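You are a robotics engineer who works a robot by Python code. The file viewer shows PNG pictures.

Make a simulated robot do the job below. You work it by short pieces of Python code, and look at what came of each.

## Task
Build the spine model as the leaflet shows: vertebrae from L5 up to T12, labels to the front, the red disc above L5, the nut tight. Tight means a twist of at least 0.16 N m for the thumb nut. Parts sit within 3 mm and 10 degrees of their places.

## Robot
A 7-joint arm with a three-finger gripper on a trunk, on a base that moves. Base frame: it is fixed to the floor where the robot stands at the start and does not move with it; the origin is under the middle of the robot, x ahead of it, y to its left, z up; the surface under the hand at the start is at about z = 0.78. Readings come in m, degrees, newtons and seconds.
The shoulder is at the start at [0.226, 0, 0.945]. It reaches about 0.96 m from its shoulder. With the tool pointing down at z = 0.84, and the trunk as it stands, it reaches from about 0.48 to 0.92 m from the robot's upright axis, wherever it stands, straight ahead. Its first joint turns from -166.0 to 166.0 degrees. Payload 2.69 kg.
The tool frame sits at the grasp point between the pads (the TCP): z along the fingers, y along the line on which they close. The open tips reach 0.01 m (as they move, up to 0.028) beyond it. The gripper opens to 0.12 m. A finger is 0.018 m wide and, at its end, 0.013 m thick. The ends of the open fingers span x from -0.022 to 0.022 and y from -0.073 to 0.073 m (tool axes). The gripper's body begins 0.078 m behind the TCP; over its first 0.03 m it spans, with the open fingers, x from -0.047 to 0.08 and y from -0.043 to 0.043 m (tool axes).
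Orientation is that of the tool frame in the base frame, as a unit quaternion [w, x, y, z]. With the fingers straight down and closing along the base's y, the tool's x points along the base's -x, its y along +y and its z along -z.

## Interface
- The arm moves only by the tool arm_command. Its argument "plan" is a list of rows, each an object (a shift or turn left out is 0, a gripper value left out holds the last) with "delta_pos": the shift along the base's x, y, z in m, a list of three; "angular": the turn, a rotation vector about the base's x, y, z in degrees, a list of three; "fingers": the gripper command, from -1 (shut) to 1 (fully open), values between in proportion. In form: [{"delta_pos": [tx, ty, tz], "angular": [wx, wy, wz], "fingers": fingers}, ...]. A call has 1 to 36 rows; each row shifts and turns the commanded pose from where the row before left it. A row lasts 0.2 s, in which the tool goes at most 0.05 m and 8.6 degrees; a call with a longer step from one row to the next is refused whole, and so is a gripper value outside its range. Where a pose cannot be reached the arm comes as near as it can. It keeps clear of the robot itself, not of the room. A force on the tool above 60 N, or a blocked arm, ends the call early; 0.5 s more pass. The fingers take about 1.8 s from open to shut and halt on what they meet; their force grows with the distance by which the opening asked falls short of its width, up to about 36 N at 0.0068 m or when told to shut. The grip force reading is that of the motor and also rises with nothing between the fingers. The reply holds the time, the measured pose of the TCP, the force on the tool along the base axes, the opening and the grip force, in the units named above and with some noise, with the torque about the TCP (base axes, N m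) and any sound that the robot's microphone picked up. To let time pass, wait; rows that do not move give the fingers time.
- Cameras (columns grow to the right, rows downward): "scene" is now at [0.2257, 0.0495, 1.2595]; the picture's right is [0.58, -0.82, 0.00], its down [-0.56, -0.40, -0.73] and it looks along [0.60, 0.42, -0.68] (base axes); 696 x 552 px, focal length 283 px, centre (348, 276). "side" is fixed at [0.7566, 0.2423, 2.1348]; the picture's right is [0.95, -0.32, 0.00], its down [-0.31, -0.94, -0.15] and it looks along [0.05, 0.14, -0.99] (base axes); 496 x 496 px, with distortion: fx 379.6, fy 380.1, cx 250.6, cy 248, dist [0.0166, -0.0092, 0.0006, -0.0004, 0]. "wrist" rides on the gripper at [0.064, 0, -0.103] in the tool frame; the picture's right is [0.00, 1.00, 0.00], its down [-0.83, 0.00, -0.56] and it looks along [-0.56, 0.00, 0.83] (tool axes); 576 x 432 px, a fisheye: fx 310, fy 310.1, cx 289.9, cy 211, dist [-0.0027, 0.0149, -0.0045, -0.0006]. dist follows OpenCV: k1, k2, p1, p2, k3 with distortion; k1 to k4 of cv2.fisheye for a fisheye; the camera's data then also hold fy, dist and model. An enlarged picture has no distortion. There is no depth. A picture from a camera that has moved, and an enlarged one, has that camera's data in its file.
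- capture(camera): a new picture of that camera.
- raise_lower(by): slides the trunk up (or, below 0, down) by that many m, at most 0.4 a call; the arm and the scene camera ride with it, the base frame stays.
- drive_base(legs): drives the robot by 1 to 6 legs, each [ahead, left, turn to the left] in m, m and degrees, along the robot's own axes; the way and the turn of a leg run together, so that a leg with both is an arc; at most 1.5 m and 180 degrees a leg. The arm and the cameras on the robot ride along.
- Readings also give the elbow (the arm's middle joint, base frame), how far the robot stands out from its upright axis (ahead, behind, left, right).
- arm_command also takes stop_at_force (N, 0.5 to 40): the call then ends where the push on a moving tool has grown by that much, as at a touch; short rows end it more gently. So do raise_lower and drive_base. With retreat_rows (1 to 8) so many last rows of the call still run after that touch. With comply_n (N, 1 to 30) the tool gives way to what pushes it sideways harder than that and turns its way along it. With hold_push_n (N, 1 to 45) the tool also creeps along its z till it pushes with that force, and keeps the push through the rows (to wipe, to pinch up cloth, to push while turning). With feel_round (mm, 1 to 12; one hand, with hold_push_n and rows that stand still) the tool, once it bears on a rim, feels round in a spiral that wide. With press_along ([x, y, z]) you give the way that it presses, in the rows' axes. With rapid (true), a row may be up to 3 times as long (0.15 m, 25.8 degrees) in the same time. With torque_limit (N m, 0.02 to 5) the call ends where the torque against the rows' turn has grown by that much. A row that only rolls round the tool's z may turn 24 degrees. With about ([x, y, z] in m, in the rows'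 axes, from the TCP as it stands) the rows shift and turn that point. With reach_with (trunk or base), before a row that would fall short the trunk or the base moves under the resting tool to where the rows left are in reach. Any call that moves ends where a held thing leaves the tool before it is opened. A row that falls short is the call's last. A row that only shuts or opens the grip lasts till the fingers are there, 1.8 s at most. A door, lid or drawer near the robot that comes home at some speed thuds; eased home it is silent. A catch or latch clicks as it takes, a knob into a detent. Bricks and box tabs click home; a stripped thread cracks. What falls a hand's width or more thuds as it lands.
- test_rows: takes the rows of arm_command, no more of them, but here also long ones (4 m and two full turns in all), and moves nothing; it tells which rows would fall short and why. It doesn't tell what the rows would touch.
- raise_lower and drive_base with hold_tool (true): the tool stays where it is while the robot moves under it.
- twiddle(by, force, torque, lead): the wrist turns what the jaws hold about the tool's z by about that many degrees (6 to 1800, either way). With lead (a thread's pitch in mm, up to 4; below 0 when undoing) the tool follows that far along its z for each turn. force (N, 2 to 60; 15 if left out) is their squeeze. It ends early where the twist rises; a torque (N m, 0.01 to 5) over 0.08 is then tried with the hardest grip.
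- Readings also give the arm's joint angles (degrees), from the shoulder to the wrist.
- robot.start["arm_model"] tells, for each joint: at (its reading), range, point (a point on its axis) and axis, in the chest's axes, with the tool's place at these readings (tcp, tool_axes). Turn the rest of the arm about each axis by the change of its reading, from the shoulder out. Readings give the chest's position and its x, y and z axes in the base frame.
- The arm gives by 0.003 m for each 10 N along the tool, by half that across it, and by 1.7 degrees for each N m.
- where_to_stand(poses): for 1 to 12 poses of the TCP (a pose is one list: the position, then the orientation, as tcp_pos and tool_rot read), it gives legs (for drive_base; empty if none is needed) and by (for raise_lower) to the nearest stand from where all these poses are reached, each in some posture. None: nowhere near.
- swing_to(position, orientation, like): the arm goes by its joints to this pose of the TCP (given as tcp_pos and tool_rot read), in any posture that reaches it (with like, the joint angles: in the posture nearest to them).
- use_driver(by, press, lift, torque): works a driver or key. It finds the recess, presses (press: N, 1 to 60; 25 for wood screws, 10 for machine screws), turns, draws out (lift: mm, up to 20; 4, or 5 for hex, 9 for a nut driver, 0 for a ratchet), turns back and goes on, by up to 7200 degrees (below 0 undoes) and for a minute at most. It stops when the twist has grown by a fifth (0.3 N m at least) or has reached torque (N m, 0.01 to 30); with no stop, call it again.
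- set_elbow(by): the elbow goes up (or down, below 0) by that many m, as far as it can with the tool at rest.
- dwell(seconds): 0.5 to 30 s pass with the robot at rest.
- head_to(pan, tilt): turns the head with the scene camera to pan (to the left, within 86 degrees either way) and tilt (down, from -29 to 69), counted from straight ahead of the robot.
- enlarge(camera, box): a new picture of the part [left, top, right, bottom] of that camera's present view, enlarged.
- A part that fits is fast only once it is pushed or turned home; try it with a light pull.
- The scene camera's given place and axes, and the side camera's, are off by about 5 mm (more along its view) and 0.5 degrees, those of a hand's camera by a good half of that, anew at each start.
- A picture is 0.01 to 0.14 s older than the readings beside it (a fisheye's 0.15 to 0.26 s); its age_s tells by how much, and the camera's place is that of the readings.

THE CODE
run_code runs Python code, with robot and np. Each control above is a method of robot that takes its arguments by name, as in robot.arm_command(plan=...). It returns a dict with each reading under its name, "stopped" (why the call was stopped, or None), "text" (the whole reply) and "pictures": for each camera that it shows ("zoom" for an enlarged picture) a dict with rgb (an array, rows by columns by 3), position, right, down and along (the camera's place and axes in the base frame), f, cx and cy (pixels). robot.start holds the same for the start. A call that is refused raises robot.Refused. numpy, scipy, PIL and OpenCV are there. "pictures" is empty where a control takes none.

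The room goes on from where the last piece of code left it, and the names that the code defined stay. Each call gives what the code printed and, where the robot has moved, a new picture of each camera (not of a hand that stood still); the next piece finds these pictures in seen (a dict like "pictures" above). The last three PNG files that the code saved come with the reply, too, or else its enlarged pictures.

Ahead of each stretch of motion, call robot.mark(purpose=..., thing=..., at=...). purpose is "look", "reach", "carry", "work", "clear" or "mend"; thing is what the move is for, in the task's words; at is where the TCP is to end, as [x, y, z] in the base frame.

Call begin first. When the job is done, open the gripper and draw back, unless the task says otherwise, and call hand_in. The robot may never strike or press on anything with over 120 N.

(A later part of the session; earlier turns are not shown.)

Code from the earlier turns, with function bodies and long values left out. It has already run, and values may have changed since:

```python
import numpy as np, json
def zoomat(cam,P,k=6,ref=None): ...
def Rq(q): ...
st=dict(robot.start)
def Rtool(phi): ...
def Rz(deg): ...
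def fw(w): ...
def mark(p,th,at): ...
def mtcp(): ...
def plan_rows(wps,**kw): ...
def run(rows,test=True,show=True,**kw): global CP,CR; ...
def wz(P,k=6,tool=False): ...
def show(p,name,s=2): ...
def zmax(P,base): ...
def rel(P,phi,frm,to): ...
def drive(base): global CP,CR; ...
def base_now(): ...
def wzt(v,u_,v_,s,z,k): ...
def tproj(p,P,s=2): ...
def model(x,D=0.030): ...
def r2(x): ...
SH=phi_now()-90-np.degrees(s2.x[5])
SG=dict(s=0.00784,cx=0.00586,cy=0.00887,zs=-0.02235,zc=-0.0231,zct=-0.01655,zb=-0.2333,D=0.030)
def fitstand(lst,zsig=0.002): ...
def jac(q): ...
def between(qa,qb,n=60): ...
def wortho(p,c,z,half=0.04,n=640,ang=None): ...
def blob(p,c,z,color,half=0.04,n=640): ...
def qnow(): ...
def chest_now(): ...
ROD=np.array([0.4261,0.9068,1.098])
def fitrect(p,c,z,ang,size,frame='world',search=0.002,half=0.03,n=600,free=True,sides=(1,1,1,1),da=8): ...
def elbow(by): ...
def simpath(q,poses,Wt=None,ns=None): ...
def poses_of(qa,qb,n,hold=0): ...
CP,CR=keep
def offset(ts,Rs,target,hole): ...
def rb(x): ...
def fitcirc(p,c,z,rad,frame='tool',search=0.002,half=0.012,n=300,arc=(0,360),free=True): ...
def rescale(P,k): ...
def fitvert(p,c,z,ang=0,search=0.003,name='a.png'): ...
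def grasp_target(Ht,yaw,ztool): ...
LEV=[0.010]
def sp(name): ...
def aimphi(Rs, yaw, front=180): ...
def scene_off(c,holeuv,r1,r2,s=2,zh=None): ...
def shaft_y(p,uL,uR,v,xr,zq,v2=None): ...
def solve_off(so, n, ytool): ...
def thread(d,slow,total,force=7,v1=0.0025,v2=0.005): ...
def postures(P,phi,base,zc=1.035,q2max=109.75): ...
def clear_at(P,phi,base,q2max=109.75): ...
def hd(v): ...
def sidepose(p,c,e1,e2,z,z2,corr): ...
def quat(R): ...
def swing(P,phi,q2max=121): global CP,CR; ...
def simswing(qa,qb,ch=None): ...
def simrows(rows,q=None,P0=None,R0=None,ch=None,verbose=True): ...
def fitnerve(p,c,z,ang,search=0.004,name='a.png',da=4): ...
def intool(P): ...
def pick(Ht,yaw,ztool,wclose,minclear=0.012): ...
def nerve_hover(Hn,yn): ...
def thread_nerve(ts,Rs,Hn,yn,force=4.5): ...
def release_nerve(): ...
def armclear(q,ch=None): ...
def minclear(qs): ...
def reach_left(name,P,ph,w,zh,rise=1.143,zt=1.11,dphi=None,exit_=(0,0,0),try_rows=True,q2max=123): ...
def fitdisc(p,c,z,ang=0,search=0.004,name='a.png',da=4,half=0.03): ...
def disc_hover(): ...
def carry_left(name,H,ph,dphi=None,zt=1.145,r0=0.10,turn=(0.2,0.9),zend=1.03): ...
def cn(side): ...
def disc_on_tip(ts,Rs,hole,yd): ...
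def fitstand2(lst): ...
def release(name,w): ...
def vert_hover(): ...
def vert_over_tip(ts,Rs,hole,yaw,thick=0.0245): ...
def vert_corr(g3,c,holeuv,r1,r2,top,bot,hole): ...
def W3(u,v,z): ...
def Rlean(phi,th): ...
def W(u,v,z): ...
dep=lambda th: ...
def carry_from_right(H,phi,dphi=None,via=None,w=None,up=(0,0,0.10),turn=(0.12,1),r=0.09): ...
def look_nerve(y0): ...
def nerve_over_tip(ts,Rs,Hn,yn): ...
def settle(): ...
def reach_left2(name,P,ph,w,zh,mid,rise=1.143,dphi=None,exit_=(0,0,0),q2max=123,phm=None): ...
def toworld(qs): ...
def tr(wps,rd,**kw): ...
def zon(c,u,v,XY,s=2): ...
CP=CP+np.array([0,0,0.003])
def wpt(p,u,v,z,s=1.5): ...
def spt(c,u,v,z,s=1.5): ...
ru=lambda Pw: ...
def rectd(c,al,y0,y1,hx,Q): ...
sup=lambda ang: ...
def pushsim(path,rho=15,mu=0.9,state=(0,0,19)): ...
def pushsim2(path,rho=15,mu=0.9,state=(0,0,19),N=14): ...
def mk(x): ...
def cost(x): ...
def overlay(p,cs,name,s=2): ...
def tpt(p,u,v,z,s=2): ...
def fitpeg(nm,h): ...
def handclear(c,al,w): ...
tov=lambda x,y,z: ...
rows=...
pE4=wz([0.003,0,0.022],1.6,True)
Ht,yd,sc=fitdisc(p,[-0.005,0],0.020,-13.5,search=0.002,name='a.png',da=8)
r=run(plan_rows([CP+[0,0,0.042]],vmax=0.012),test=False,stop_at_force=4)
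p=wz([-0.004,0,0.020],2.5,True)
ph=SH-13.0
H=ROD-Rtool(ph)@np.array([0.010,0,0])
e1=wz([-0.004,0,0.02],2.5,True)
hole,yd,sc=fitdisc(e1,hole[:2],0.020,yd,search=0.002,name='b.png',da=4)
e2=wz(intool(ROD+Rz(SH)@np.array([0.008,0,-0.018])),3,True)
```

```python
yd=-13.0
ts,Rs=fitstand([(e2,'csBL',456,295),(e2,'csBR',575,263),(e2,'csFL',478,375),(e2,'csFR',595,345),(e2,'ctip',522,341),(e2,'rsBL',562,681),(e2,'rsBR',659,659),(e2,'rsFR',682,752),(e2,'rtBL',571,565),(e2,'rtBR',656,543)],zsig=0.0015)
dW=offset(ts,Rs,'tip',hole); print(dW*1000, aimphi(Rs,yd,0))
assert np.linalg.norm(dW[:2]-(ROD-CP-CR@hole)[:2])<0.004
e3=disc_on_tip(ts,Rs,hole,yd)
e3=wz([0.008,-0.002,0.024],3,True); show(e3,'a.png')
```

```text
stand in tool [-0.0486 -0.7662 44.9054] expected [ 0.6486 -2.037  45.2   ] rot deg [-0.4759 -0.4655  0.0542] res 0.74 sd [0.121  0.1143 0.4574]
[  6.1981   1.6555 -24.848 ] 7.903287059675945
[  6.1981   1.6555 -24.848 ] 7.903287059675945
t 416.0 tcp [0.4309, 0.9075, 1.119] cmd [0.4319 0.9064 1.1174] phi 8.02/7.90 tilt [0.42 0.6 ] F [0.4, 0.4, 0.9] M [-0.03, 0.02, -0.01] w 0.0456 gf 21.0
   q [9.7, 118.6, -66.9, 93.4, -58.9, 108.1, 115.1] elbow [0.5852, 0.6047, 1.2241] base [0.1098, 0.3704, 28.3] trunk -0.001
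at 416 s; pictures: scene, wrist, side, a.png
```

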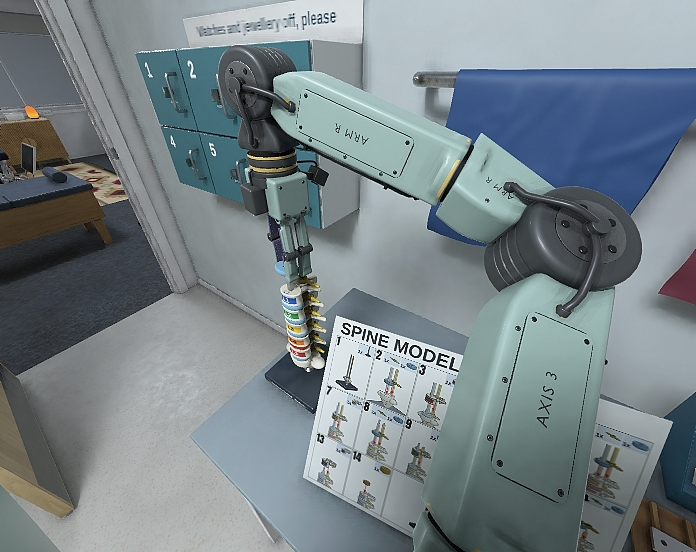

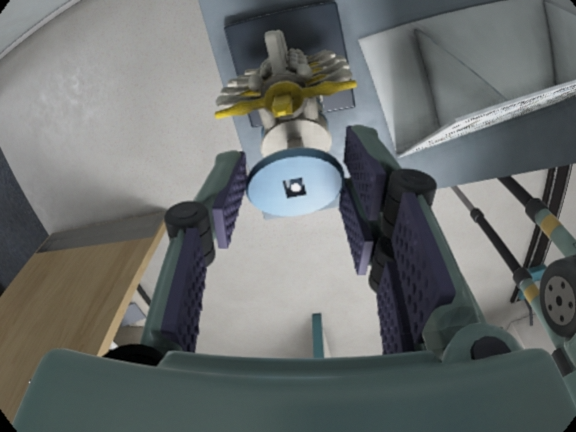

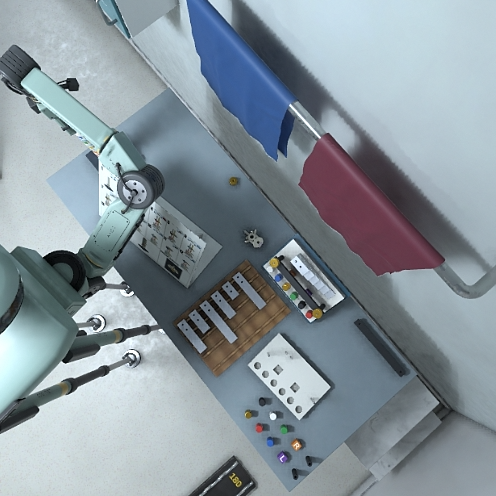

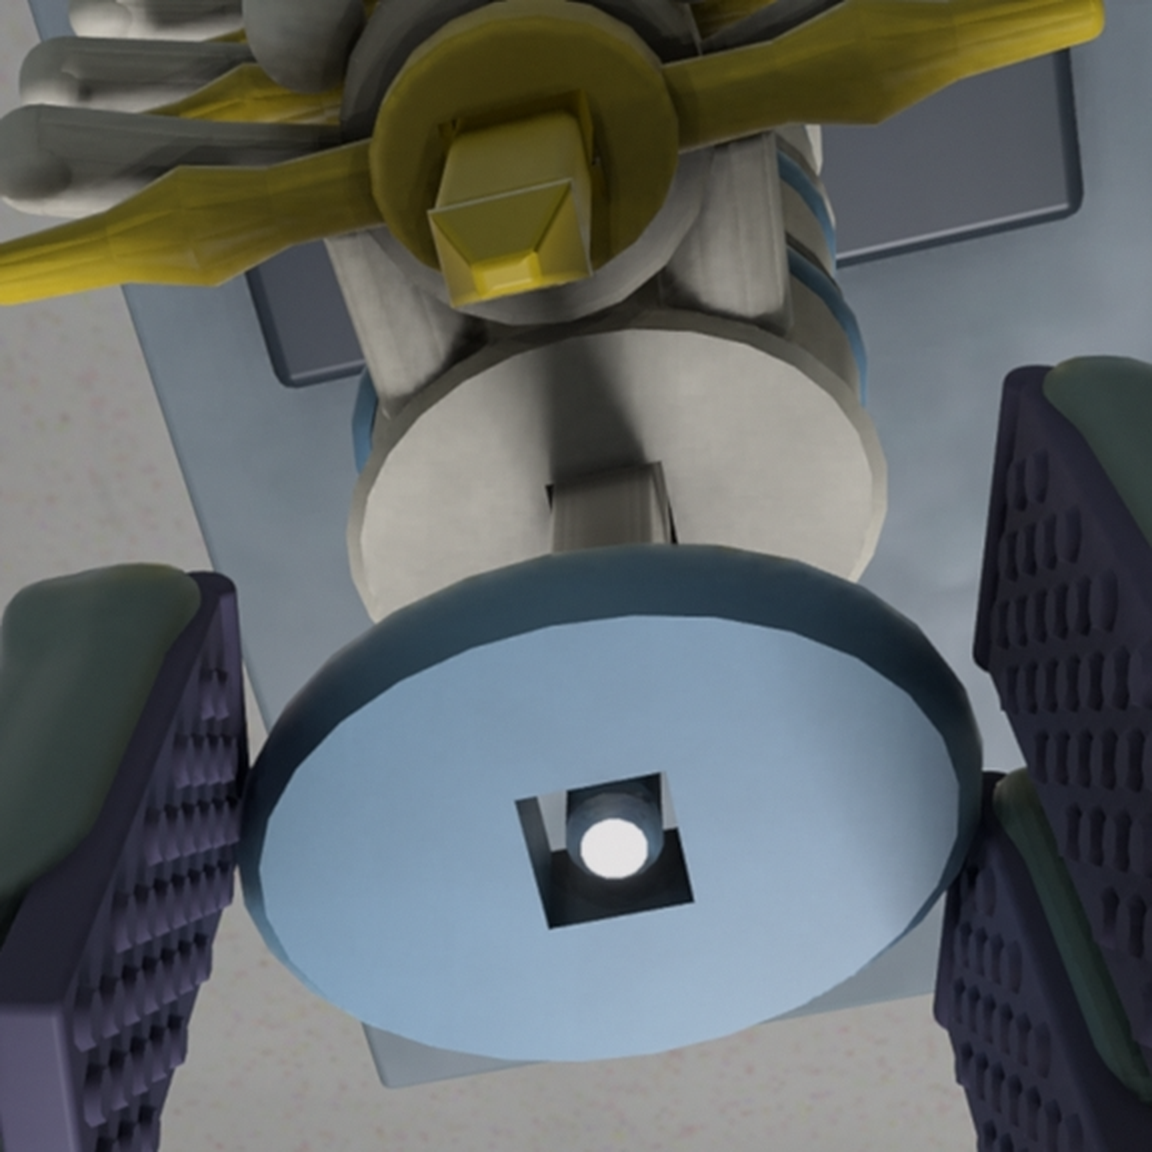

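```python
ts,Rs=fitstand([(e3,'csBL',429,211),(e3,'csBR',572,179),(e3,'csFL',452,305),(e3,'csFR',592,273),(e3,'tip',614,848),(e3,'ctip',509,276),(e3,'rtBL',553,484),(e3,'rtBR',652,464)],zsig=0.001)
d=offset(ts,Rs,'tip',hole); print(d*1000,CR.T@d*1000,aimphi(Rs,yd,0))
assert np.linalg.norm(d[:2])<0.0025
tot=ts[2]+(1.098-1.044)-(hole[2]+0.0105)-0.003; print(tot)
r=thread(d[:2],0.018,tot,force=7)
if not r['stopped'] and np.linalg.norm(r['wrist_force'])<5:
    r=release('blue disc',0.054)
c=zoomat('scene',[ROD[0]+0.01,ROD[1],1.04],6); show(c,'a.png',2)
```

```text
stand in tool [-5.3203  0.4567 18.9087] expected [-5.6819 -1.2376 19.352 ] rot deg [-0.6002 -0.3032  0.1991] res 0.80 sd [0.12   0.0832 0.327 ]
[ 0.9411 -0.4171  1.0903] [ 0.8748  0.5426 -1.0903] 7.758205473510187
0.03940874263589199
 sim n=13 leaf {'up': 0.079, 'el': 0.087, 'fo': 0.14, 'hand': 0.103, 'cam': 0.169, 'fin': 0.057} rods {'el': 0.286, 'fo': 0.169, 'cam': 0.084} q [ 11. 115. -69.  99. -62. 105. 117.] miss 0.0000
t 419.0 tcp [0.4315, 0.906, 1.0789] cmd [0.4328 0.9059 1.0779] phi 8.02/7.90 tilt [0.41 0.72] F [-0.4, 1.2, 0.9] M [-0.01, 0.03, 0.02] w 0.0456 gf 20.9
   q [11.2, 115.9, -69.1, 98.6, -60.9, 104.3, 116.3] elbow [0.5994, 0.607, 1.2053] base [0.1098, 0.3704, 28.3] trunk -0.001
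t 420.0 tcp [0.4315, 0.9061, 1.0789] cmd [0.4328 0.9059 1.0779] phi 8.02/7.90 tilt [0.42 0.6 ] F [0.2, -0.1, 0.1] M [0.02, 0.01, 0.0] w 0.0545 gf 0.1
   q [11.2, 115.9, -69.1, 98.6, -60.9, 104.3, 116.3] elbow [0.5994, 0.607, 1.2053] base [0.1098, 0.3704, 28.3] trunk -0.001
    {'mean force': [0.01, 0.12, 0.3]}
at 420 s; pictures: scene, wrist, side, a.png
```

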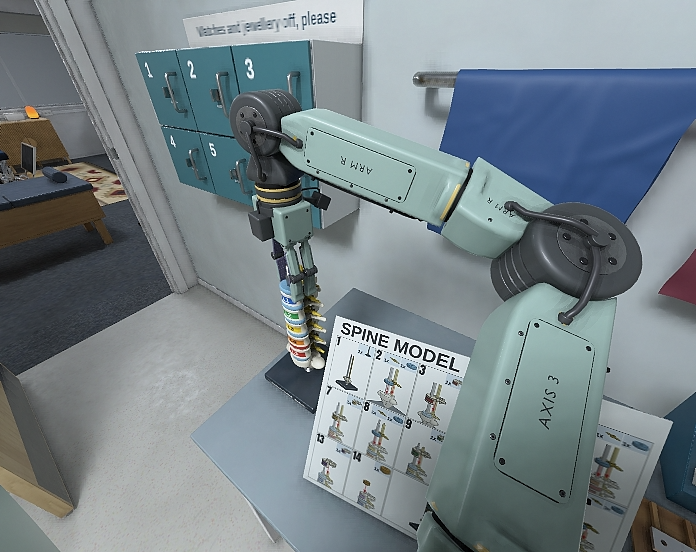

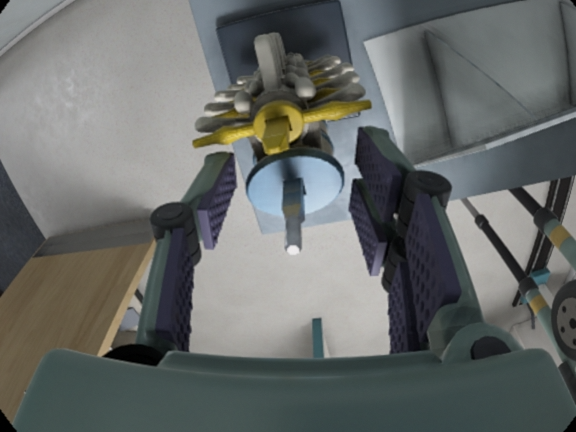

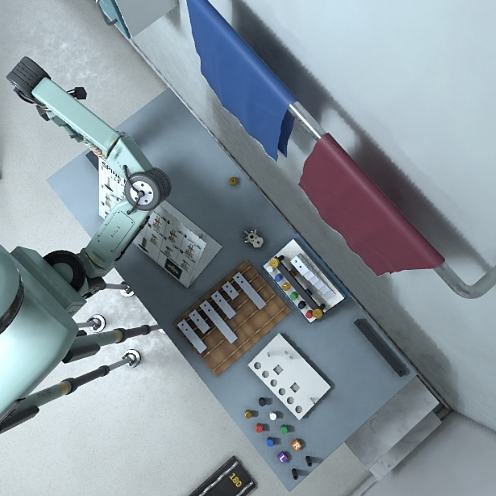

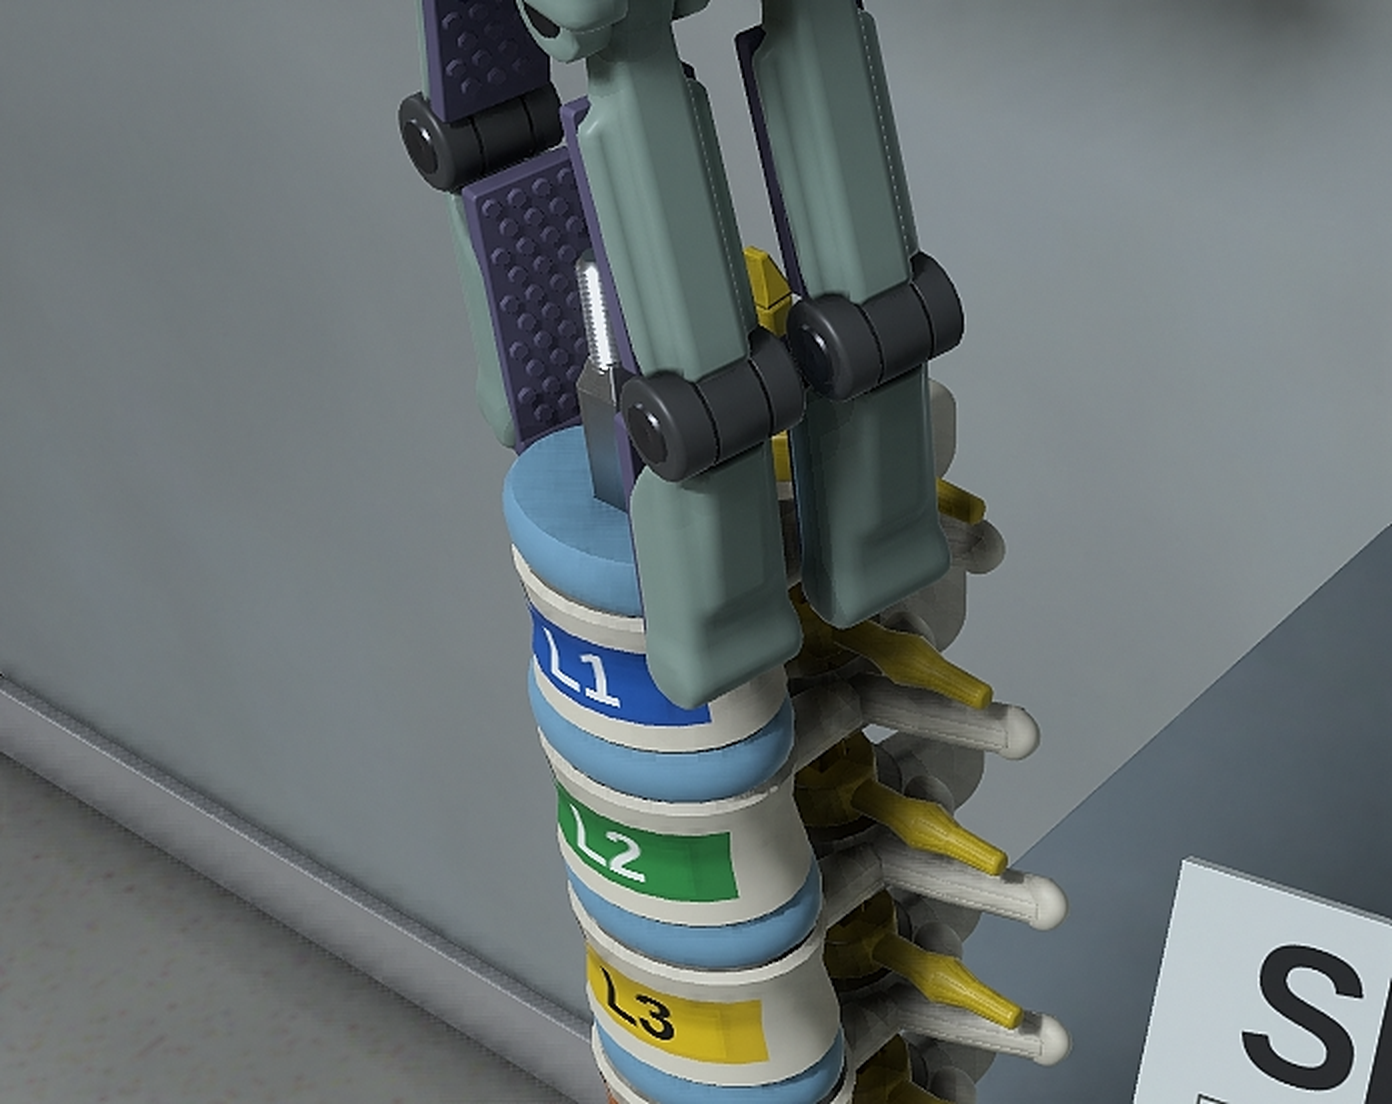

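```python
LEV[0]=1.0545-(ROD[2]+SG['zb'])
sc_=seen['scene']; bn=base_now()
def cam_at(bs):
    Rr=Rz(bs[2]-bn[2]); o=Rr@(np.array(sc_['position'])-[bn[0],bn[1],0])+[bs[0],bs[1],0]
    return dict(sc_,position=o,right=Rr@sc_['right'],down=Rr@sc_['down'],along=Rr@sc_['along'])
cA=cam_at((0.0677,0.0874,0.1)); cB=cam_at((0.2039,0.1157,-0.1))
def pr(c_,u,v): 
    d_=np.array(c_['along'])+np.array(c_['right'])*(u-c_['cx'])/c_['f']+np.array(c_['down'])*(v-c_['cy'])/c_['f']; return np.array(c_['position']),d_/np.linalg.norm(d_)
def tri(rs):
    A=sum(np.eye(3)-np.outer(d_,d_) for o,d_ in rs); b_=sum((np.eye(3)-np.outer(d_,d_))@o for o,d_ in rs); return np.linalg.solve(A,b_)
sT=zoomat('side',[0.89,0.37,0.81],5); show(sT,'a.png',2)
print('T12',tri([pr(cA,341,305),pr(cB,324,339)]))
print('knob',tri([pr(cA,378,273),pr(cB,364,305)]))
```

```text
T12 [0.8583 0.4493 0.7921]
knob [0.9042 0.3578 0.9128]
at 420 s; pictures: a.png
```

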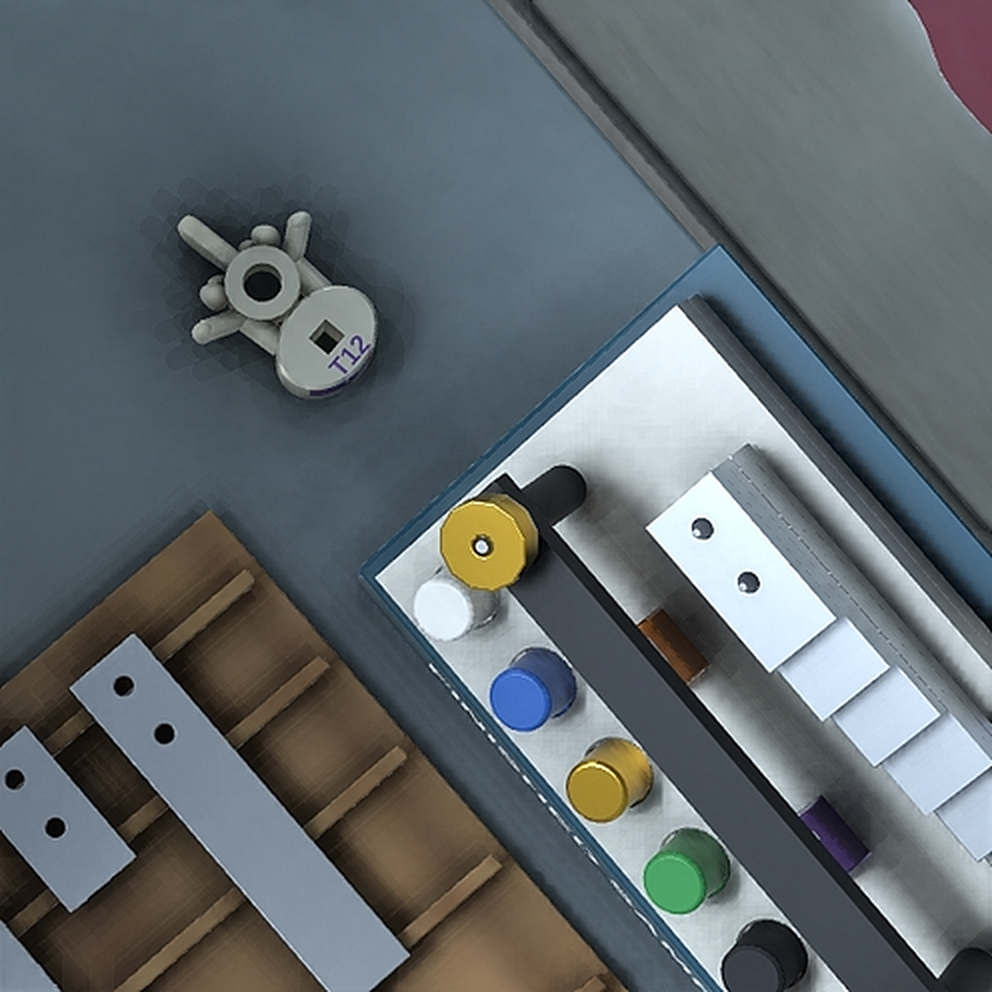

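```python
print('knob',spt(sT,488,543,0.92,2),'T12',spt(sT,325,337,0.8035,2),spt(sT,262,284,0.8035,2))
P=np.array([0.8467,0.4445,0.8035])
mark('reach','vertebra T12',[P[0],P[1],0.817])
rows=plan_rows([[CP[0],CP[1],1.145],[0.72,0.74,1.135],[P[0]-0.008,P[1]+0.015,1.00],[P[0],P[1],0.868]],phi=119.5,turn=(0.2,0.75),w=0.058,wwin=(0.4,1),round_=[0.012,0.17,0.09],wmax=8.5,vmax=0.046)+[{},{}]
qs=simrows(rows); print(len(rows),minclear(qs)); assert minclear(qs)>0.025
Tp=toworld(qs); dc=np.linalg.norm(Tp[:,:2]-ROD[:2],axis=1); print(np.c_[dc,Tp[:,2]][:24:2].round(3).T)
assert Tp[(dc>0.012)&(dc<0.08),2].min()>1.135
run(rows)
t=intool(P); print(t)
p=wz(t+[0.012,0,0],3,True); show(p,'b.png')
Ht,yv=fitvert(p,t[:2],t[2],ang=180,search=0.006)
```

```text
knob [0.8715 0.346  0.92  ] T12 [0.8515 0.4438 0.8035] [0.8364 0.4691 0.8035]
 sim n=31 leaf {'up': 0.083, 'el': 0.092, 'fo': 0.087, 'hand': 0.089, 'cam': 0.106, 'fin': 0.056} rods {'el': 0.286, 'fo': 0.171, 'cam': 0.085} q [ 79.  97. -87.  93. -83.  93. -77.] miss 0.0000
31 0.05604418566125367
[[0.005 0.005 0.005 0.005 0.01  0.03  0.064 0.1   0.137 0.174 0.21  0.247]
 [1.08  1.086 1.097 1.114 1.135 1.145 1.144 1.143 1.141 1.14  1.138 1.134]]
t 427.0 tcp [0.8462, 0.4433, 0.8684] cmd [0.8467 0.4445 0.868 ] phi 119.49/119.50 tilt [-0.65  0.25] F [0.7, -0.1, -0.3] M [0.02, -0.03, -0.01] w 0.0575 gf 0.1
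   q [78.8, 95.8, -85.8, 92.7, -83.4, 94.4, -76.7] elbow [0.5618, 0.2241, 1.0762] base [0.1098, 0.3704, 28.3] trunk -0.001
    {'mean force': [0.26, 0.24, -0.16]}
[0.     0.     0.0645]
hole [-0.3134  1.449  64.9052] yaw 179.11 (square 179.99) side 9.30 canal r 6.99 k 1.0024
at 427 s; pictures: scene, wrist, side, b.png, a.png
```

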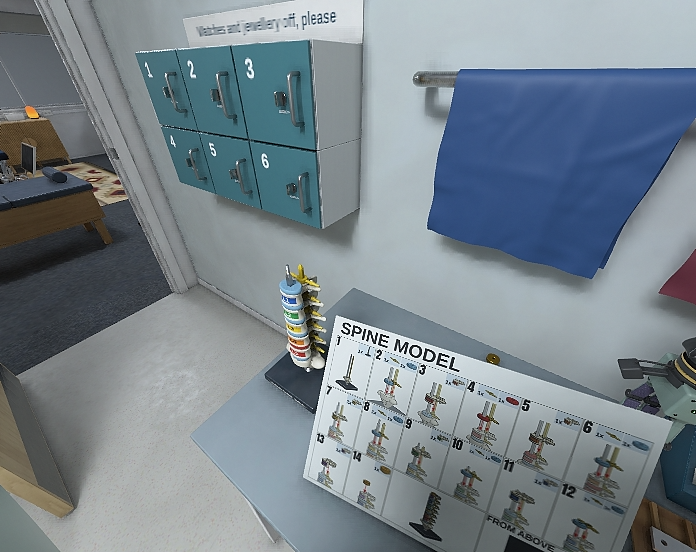

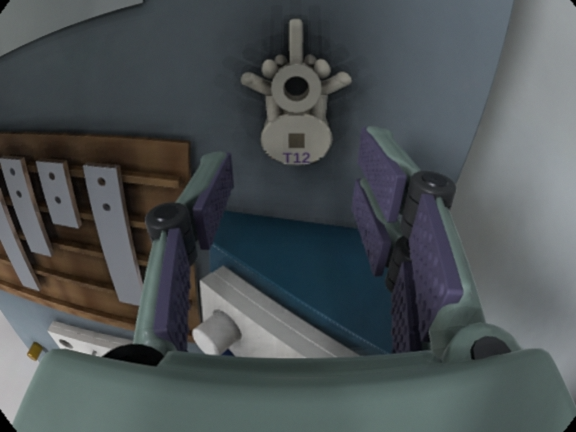

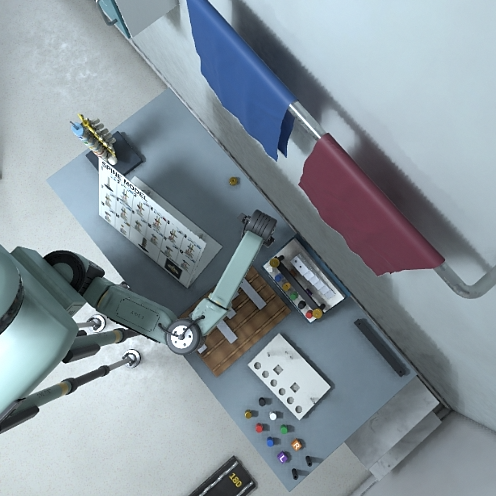

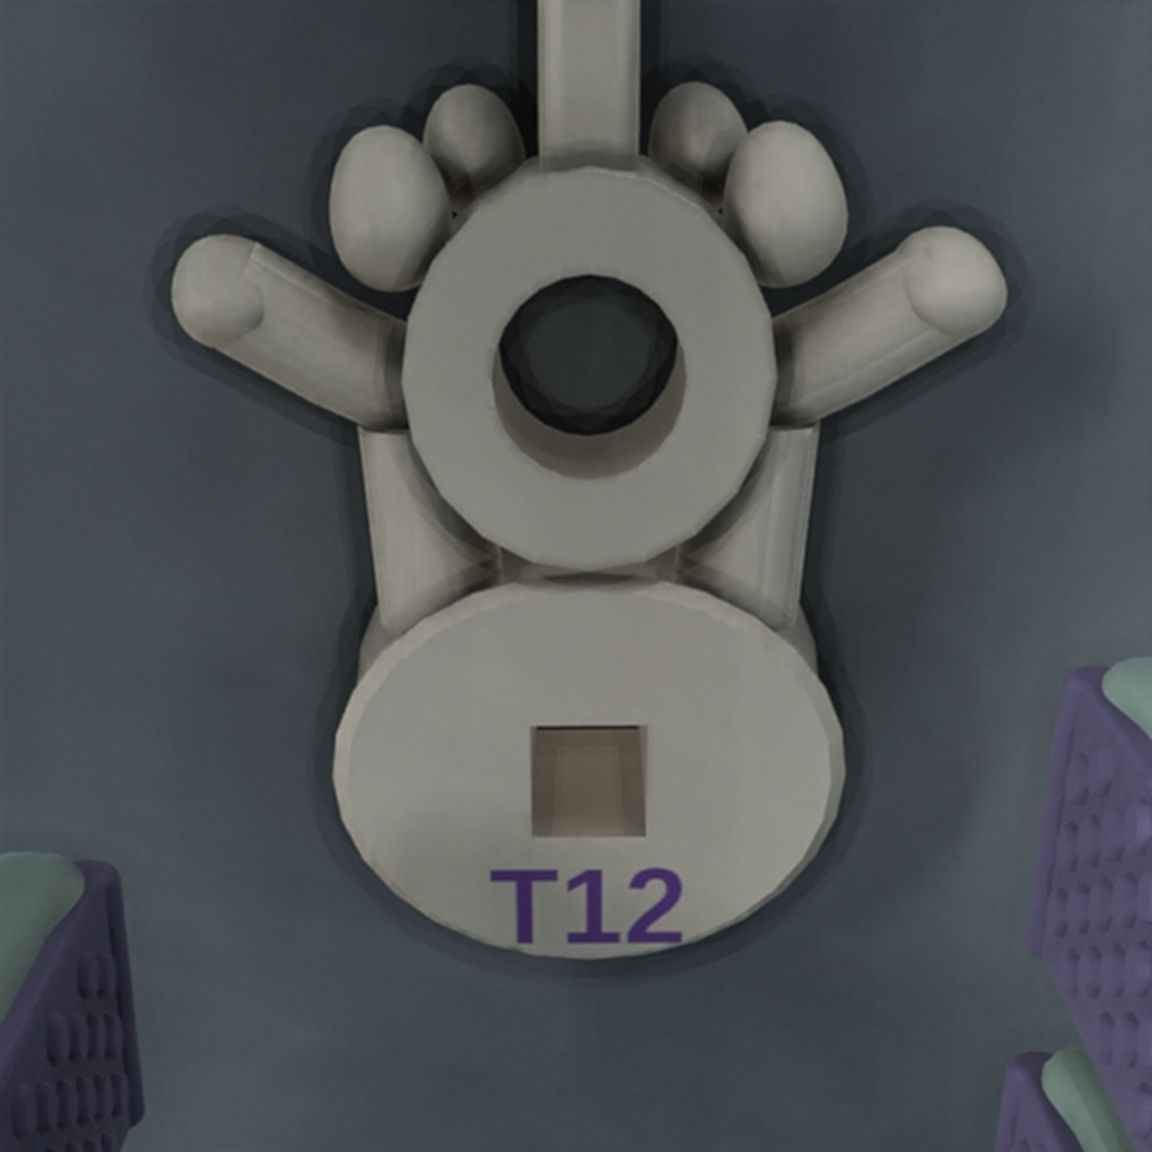

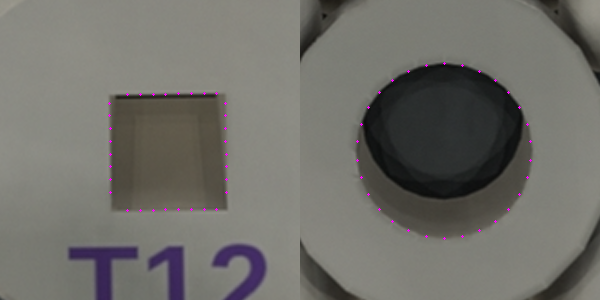

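```python
CR=Rq(st['tool_rot']); print(CR[:,2])
r=pick(Ht,yv-180,0.0138,0.0348)
g1=wz([0.012,0,0.014],2.5,True); hole,yv=fitvert(g1,[-0.001,0],0.0138,ang=180,search=0.003,name='b.png')
```

```text
[-0.0114  0.0043 -0.9999]
 sim n=9 leaf {'up': 0.199, 'el': 0.181, 'fo': 0.075, 'hand': 0.1, 'cam': 0.119, 'fin': 0.132} rods {'el': 0.643, 'fo': 0.571, 'cam': 0.52} q [ 79.  94. -92.  94. -86.  88. -77.] miss 0.0000
t 429.4 tcp [0.8445, 0.4451, 0.816] cmd [0.8469 0.4461 0.8169] phi 120.51/120.37 tilt [-0.21 -0.14] F [-0.2, -0.2, -0.3] M [-0.03, 0.02, 0.01] w 0.04 gf 20.7
   q [79.0, 92.3, -89.9, 94.3, -87.7, 90.2, -76.7] elbow [0.5631, 0.2198, 1.051] base [0.1098, 0.3704, 28.3] trunk -0.001
    {'mean force': [0.19, 0.04, -0.11]}
hole [-0.7744  0.264  11.5697] yaw -179.77 (square 180.84) side 9.17 canal r 6.93 k 0.9809
at 429 s; pictures: scene, wrist, side, b.png
```

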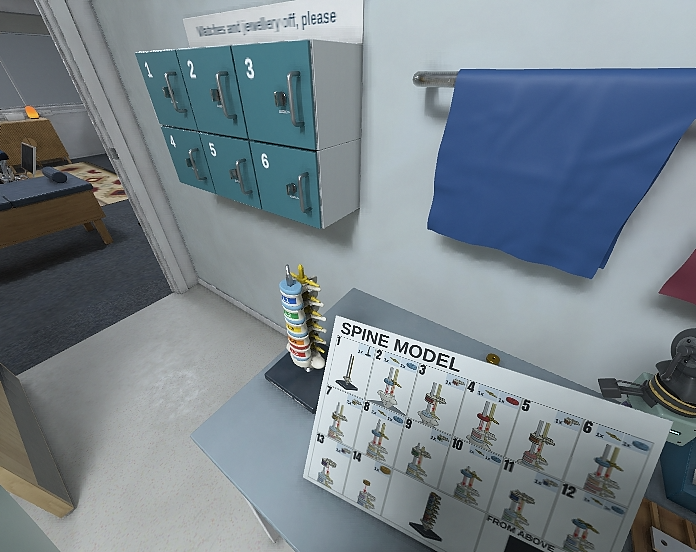

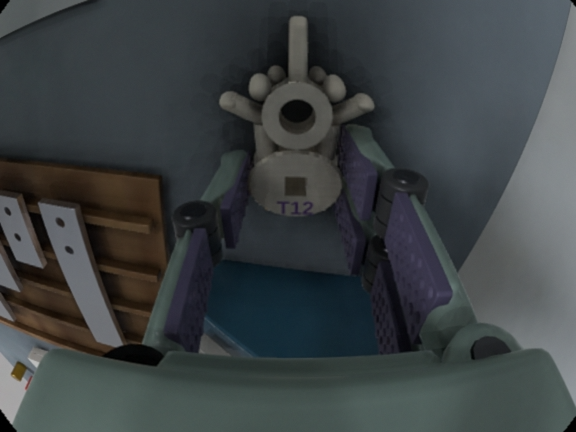

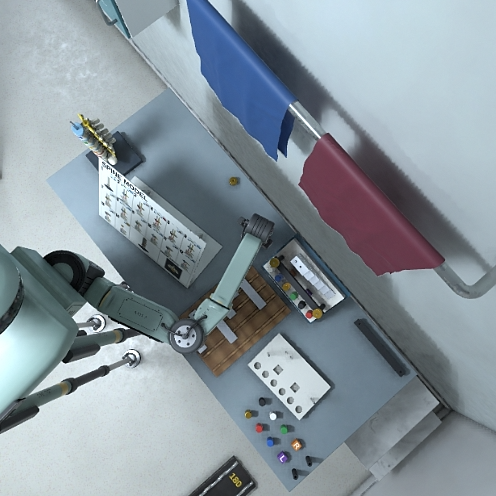

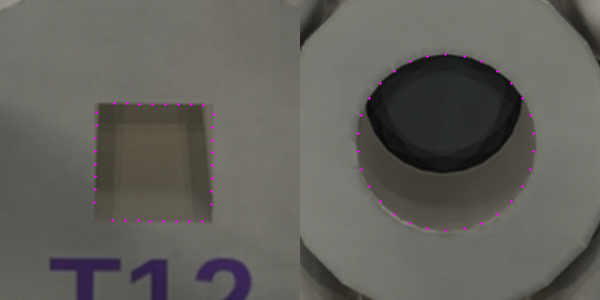

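```python
H=ROD-Rtool(SH)@np.array([0.010,-0.036,0]); H[2]=1.151
mark('carry','vertebra T12',[ROD[0],ROD[1],1.095])
rows=plan_rows([[CP[0]-0.004,CP[1]+0.01,1.0],[0.72,0.72,1.157],H+[0.04,-0.025,0.003],H],phi=SH,turn=(0.15,0.9),round_=[0.09,0.16,0.02],wmax=8.4,vmax=0.045)+[{},{}]
qs=simrows(rows); print(len(rows),minclear(qs)); assert minclear(qs)>0.025
run(rows)
g1=wz([0.012,0,0.014],2.5,True); hole,yv=fitvert(g1,[-0.001,0],0.013,ang=180,search=0.003,name='b.png')
g2=wz([0.022,-0.032,0.07],3,True); show(g2,'a.png')
```

```text
sim n=26 leaf {'up': 0.117, 'el': 0.13, 'fo': 0.074, 'hand': 0.091, 'cam': 0.108, 'fin': 0.045} rods {'el': 0.321, 'fo': 0.244, 'cam': 0.152} q [ 15. 122. -62.  95. -53. 110. 102.] miss 0.0000
26 0.04542703807371763
t 434.7 tcp [0.4297, 0.8694, 1.1518] cmd [0.4296 0.8696 1.151 ] phi 21.09/20.96 tilt [-0.09 -0.13] F [0.4, -0.7, -0.3] M [0.0, -0.01, 0.02] w 0.04 gf 20.9
   q [16.0, 123.9, -63.8, 94.5, -51.7, 108.9, 100.6] elbow [0.5822, 0.572, 1.2511] base [0.1098, 0.3704, 28.3] trunk -0.001
    {'mean force': [0.07, 0.36, -0.15]}
hole [-1.0547  0.3032 12.2388] yaw -179.78 (square 180.00) side 9.22 canal r 7.07 k 0.9934
at 435 s; pictures: scene, wrist, side, b.png, a.png
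```

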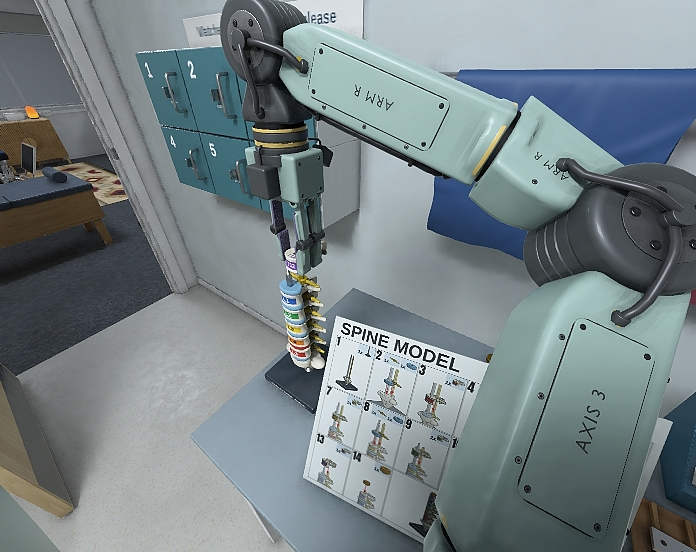

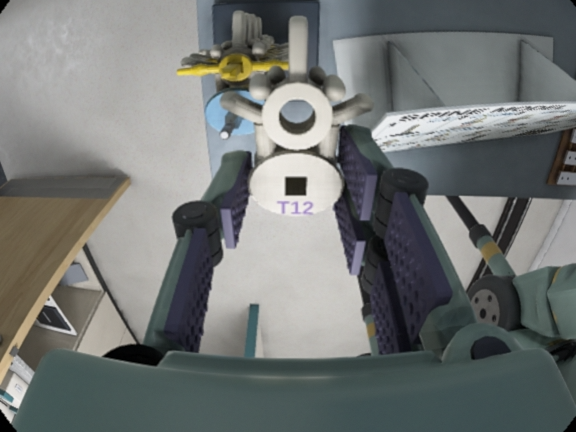

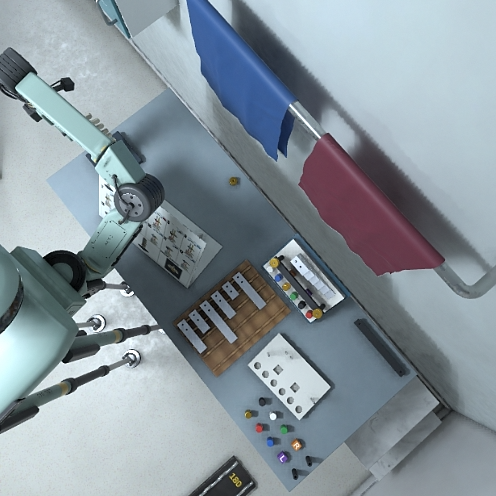

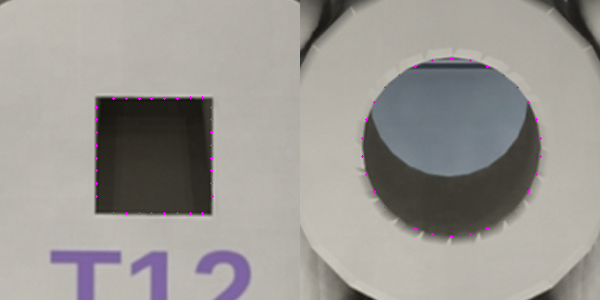

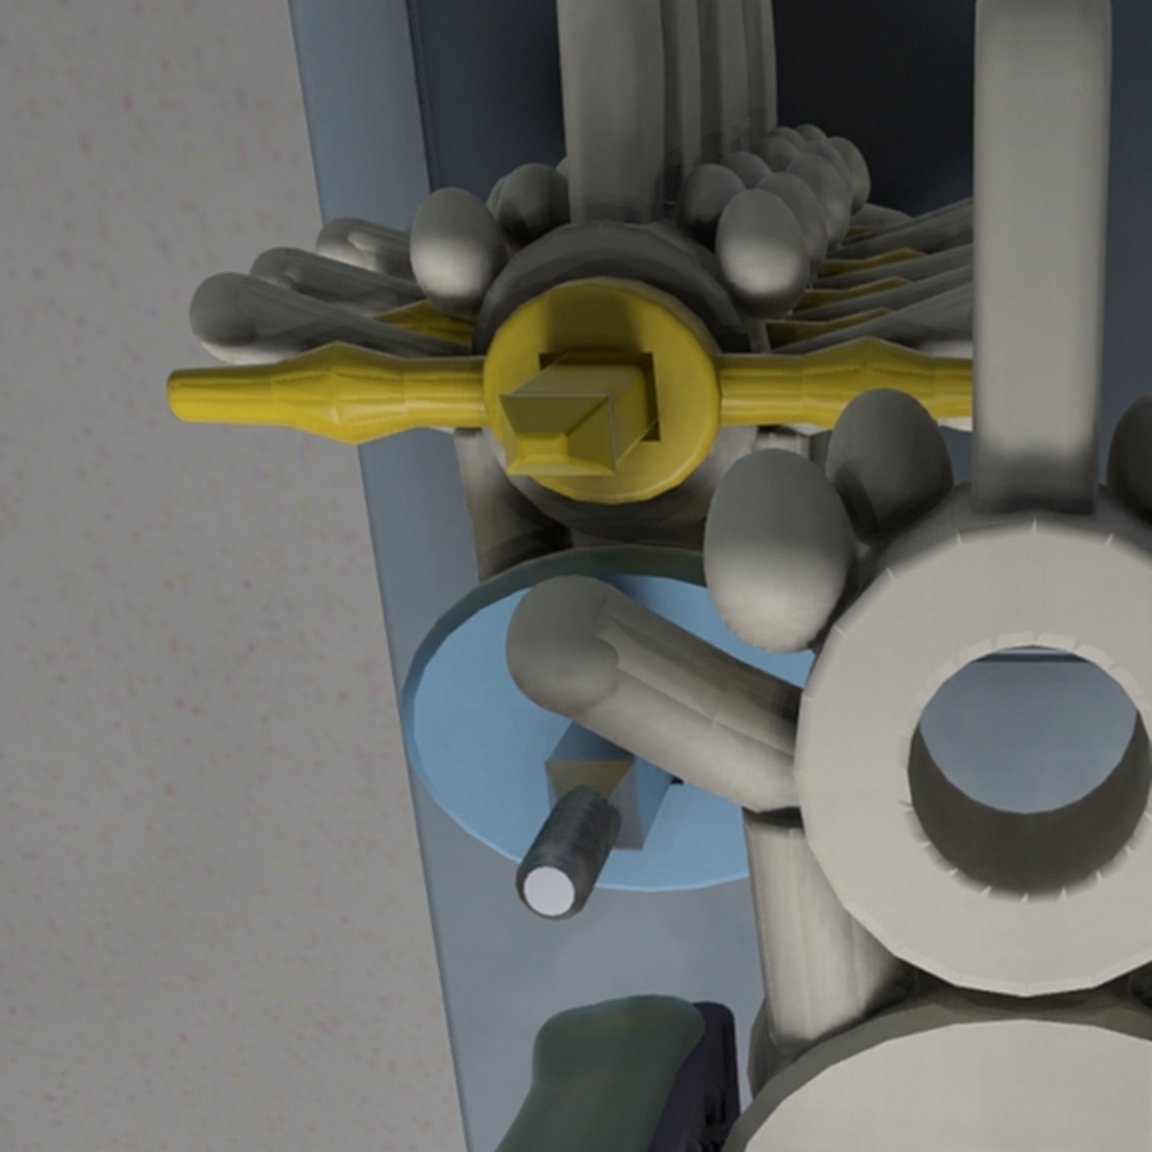

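```python
yv=180.2
ts,Rs=fitstand([(g2,'csBL',500,395),(g2,'csBR',610,395),(g2,'csFL',507,474),(g2,'csFR',616,474),(g2,'ctip',540,447),(g2,'rsBL',545,761),(g2,'rsBR',635,760),(g2,'rsFR',642,849),(g2,'tip',549,891)],zsig=0.0015)
hb=hole+[0,0,0.025]; dW=offset(ts,Rs,'tip',hb); ph=aimphi(Rs,yv); print(dW*1000,(ROD-CP-CR@hb)*1000,ph)
assert np.linalg.norm(dW[:2]-(ROD-CP-CR@hole)[:2])<0.004 and abs(ph-SH)<2
tgt=CP+dW
run(plan_rows([tgt+[0,0,0.011],tgt+[0,0,0.003]],phi=ph,vmax=0.009,round_=0.008)+[{}],test=False)
g3=wz([0.028,0,0.03],3,True); show(g3,'a.png')
c=zoomat('scene',ROD+[0,0,0.0],6); show(c,'b.png',2)
```

```text
stand in tool [  7.6014 -37.6061  53.5257] expected [ 10. -36.  53.] rot deg [-0.1407  0.1541 -0.1023] res 0.60 sd [0.1428 0.1351 0.4361]
[ -5.4633  38.5288 -16.2171] [ -2.6625  37.8555 -15.7612] 21.261692416516944
t 436.5 tcp [0.4224, 0.9076, 1.1393] cmd [0.4242 0.9081 1.1378] phi 21.20/21.26 tilt [-0.04  0.23] F [-0.4, 0.2, -0.1] M [0.02, 0.01, 0.02] w 0.04 gf 20.6
   q [8.4, 120.9, -66.6, 90.3, -57.0, 109.6, 101.6] elbow [0.5777, 0.6109, 1.234] base [0.1098, 0.3704, 28.3] trunk -0.001
at 437 s; pictures: scene, wrist, side, a.png, b.png
```

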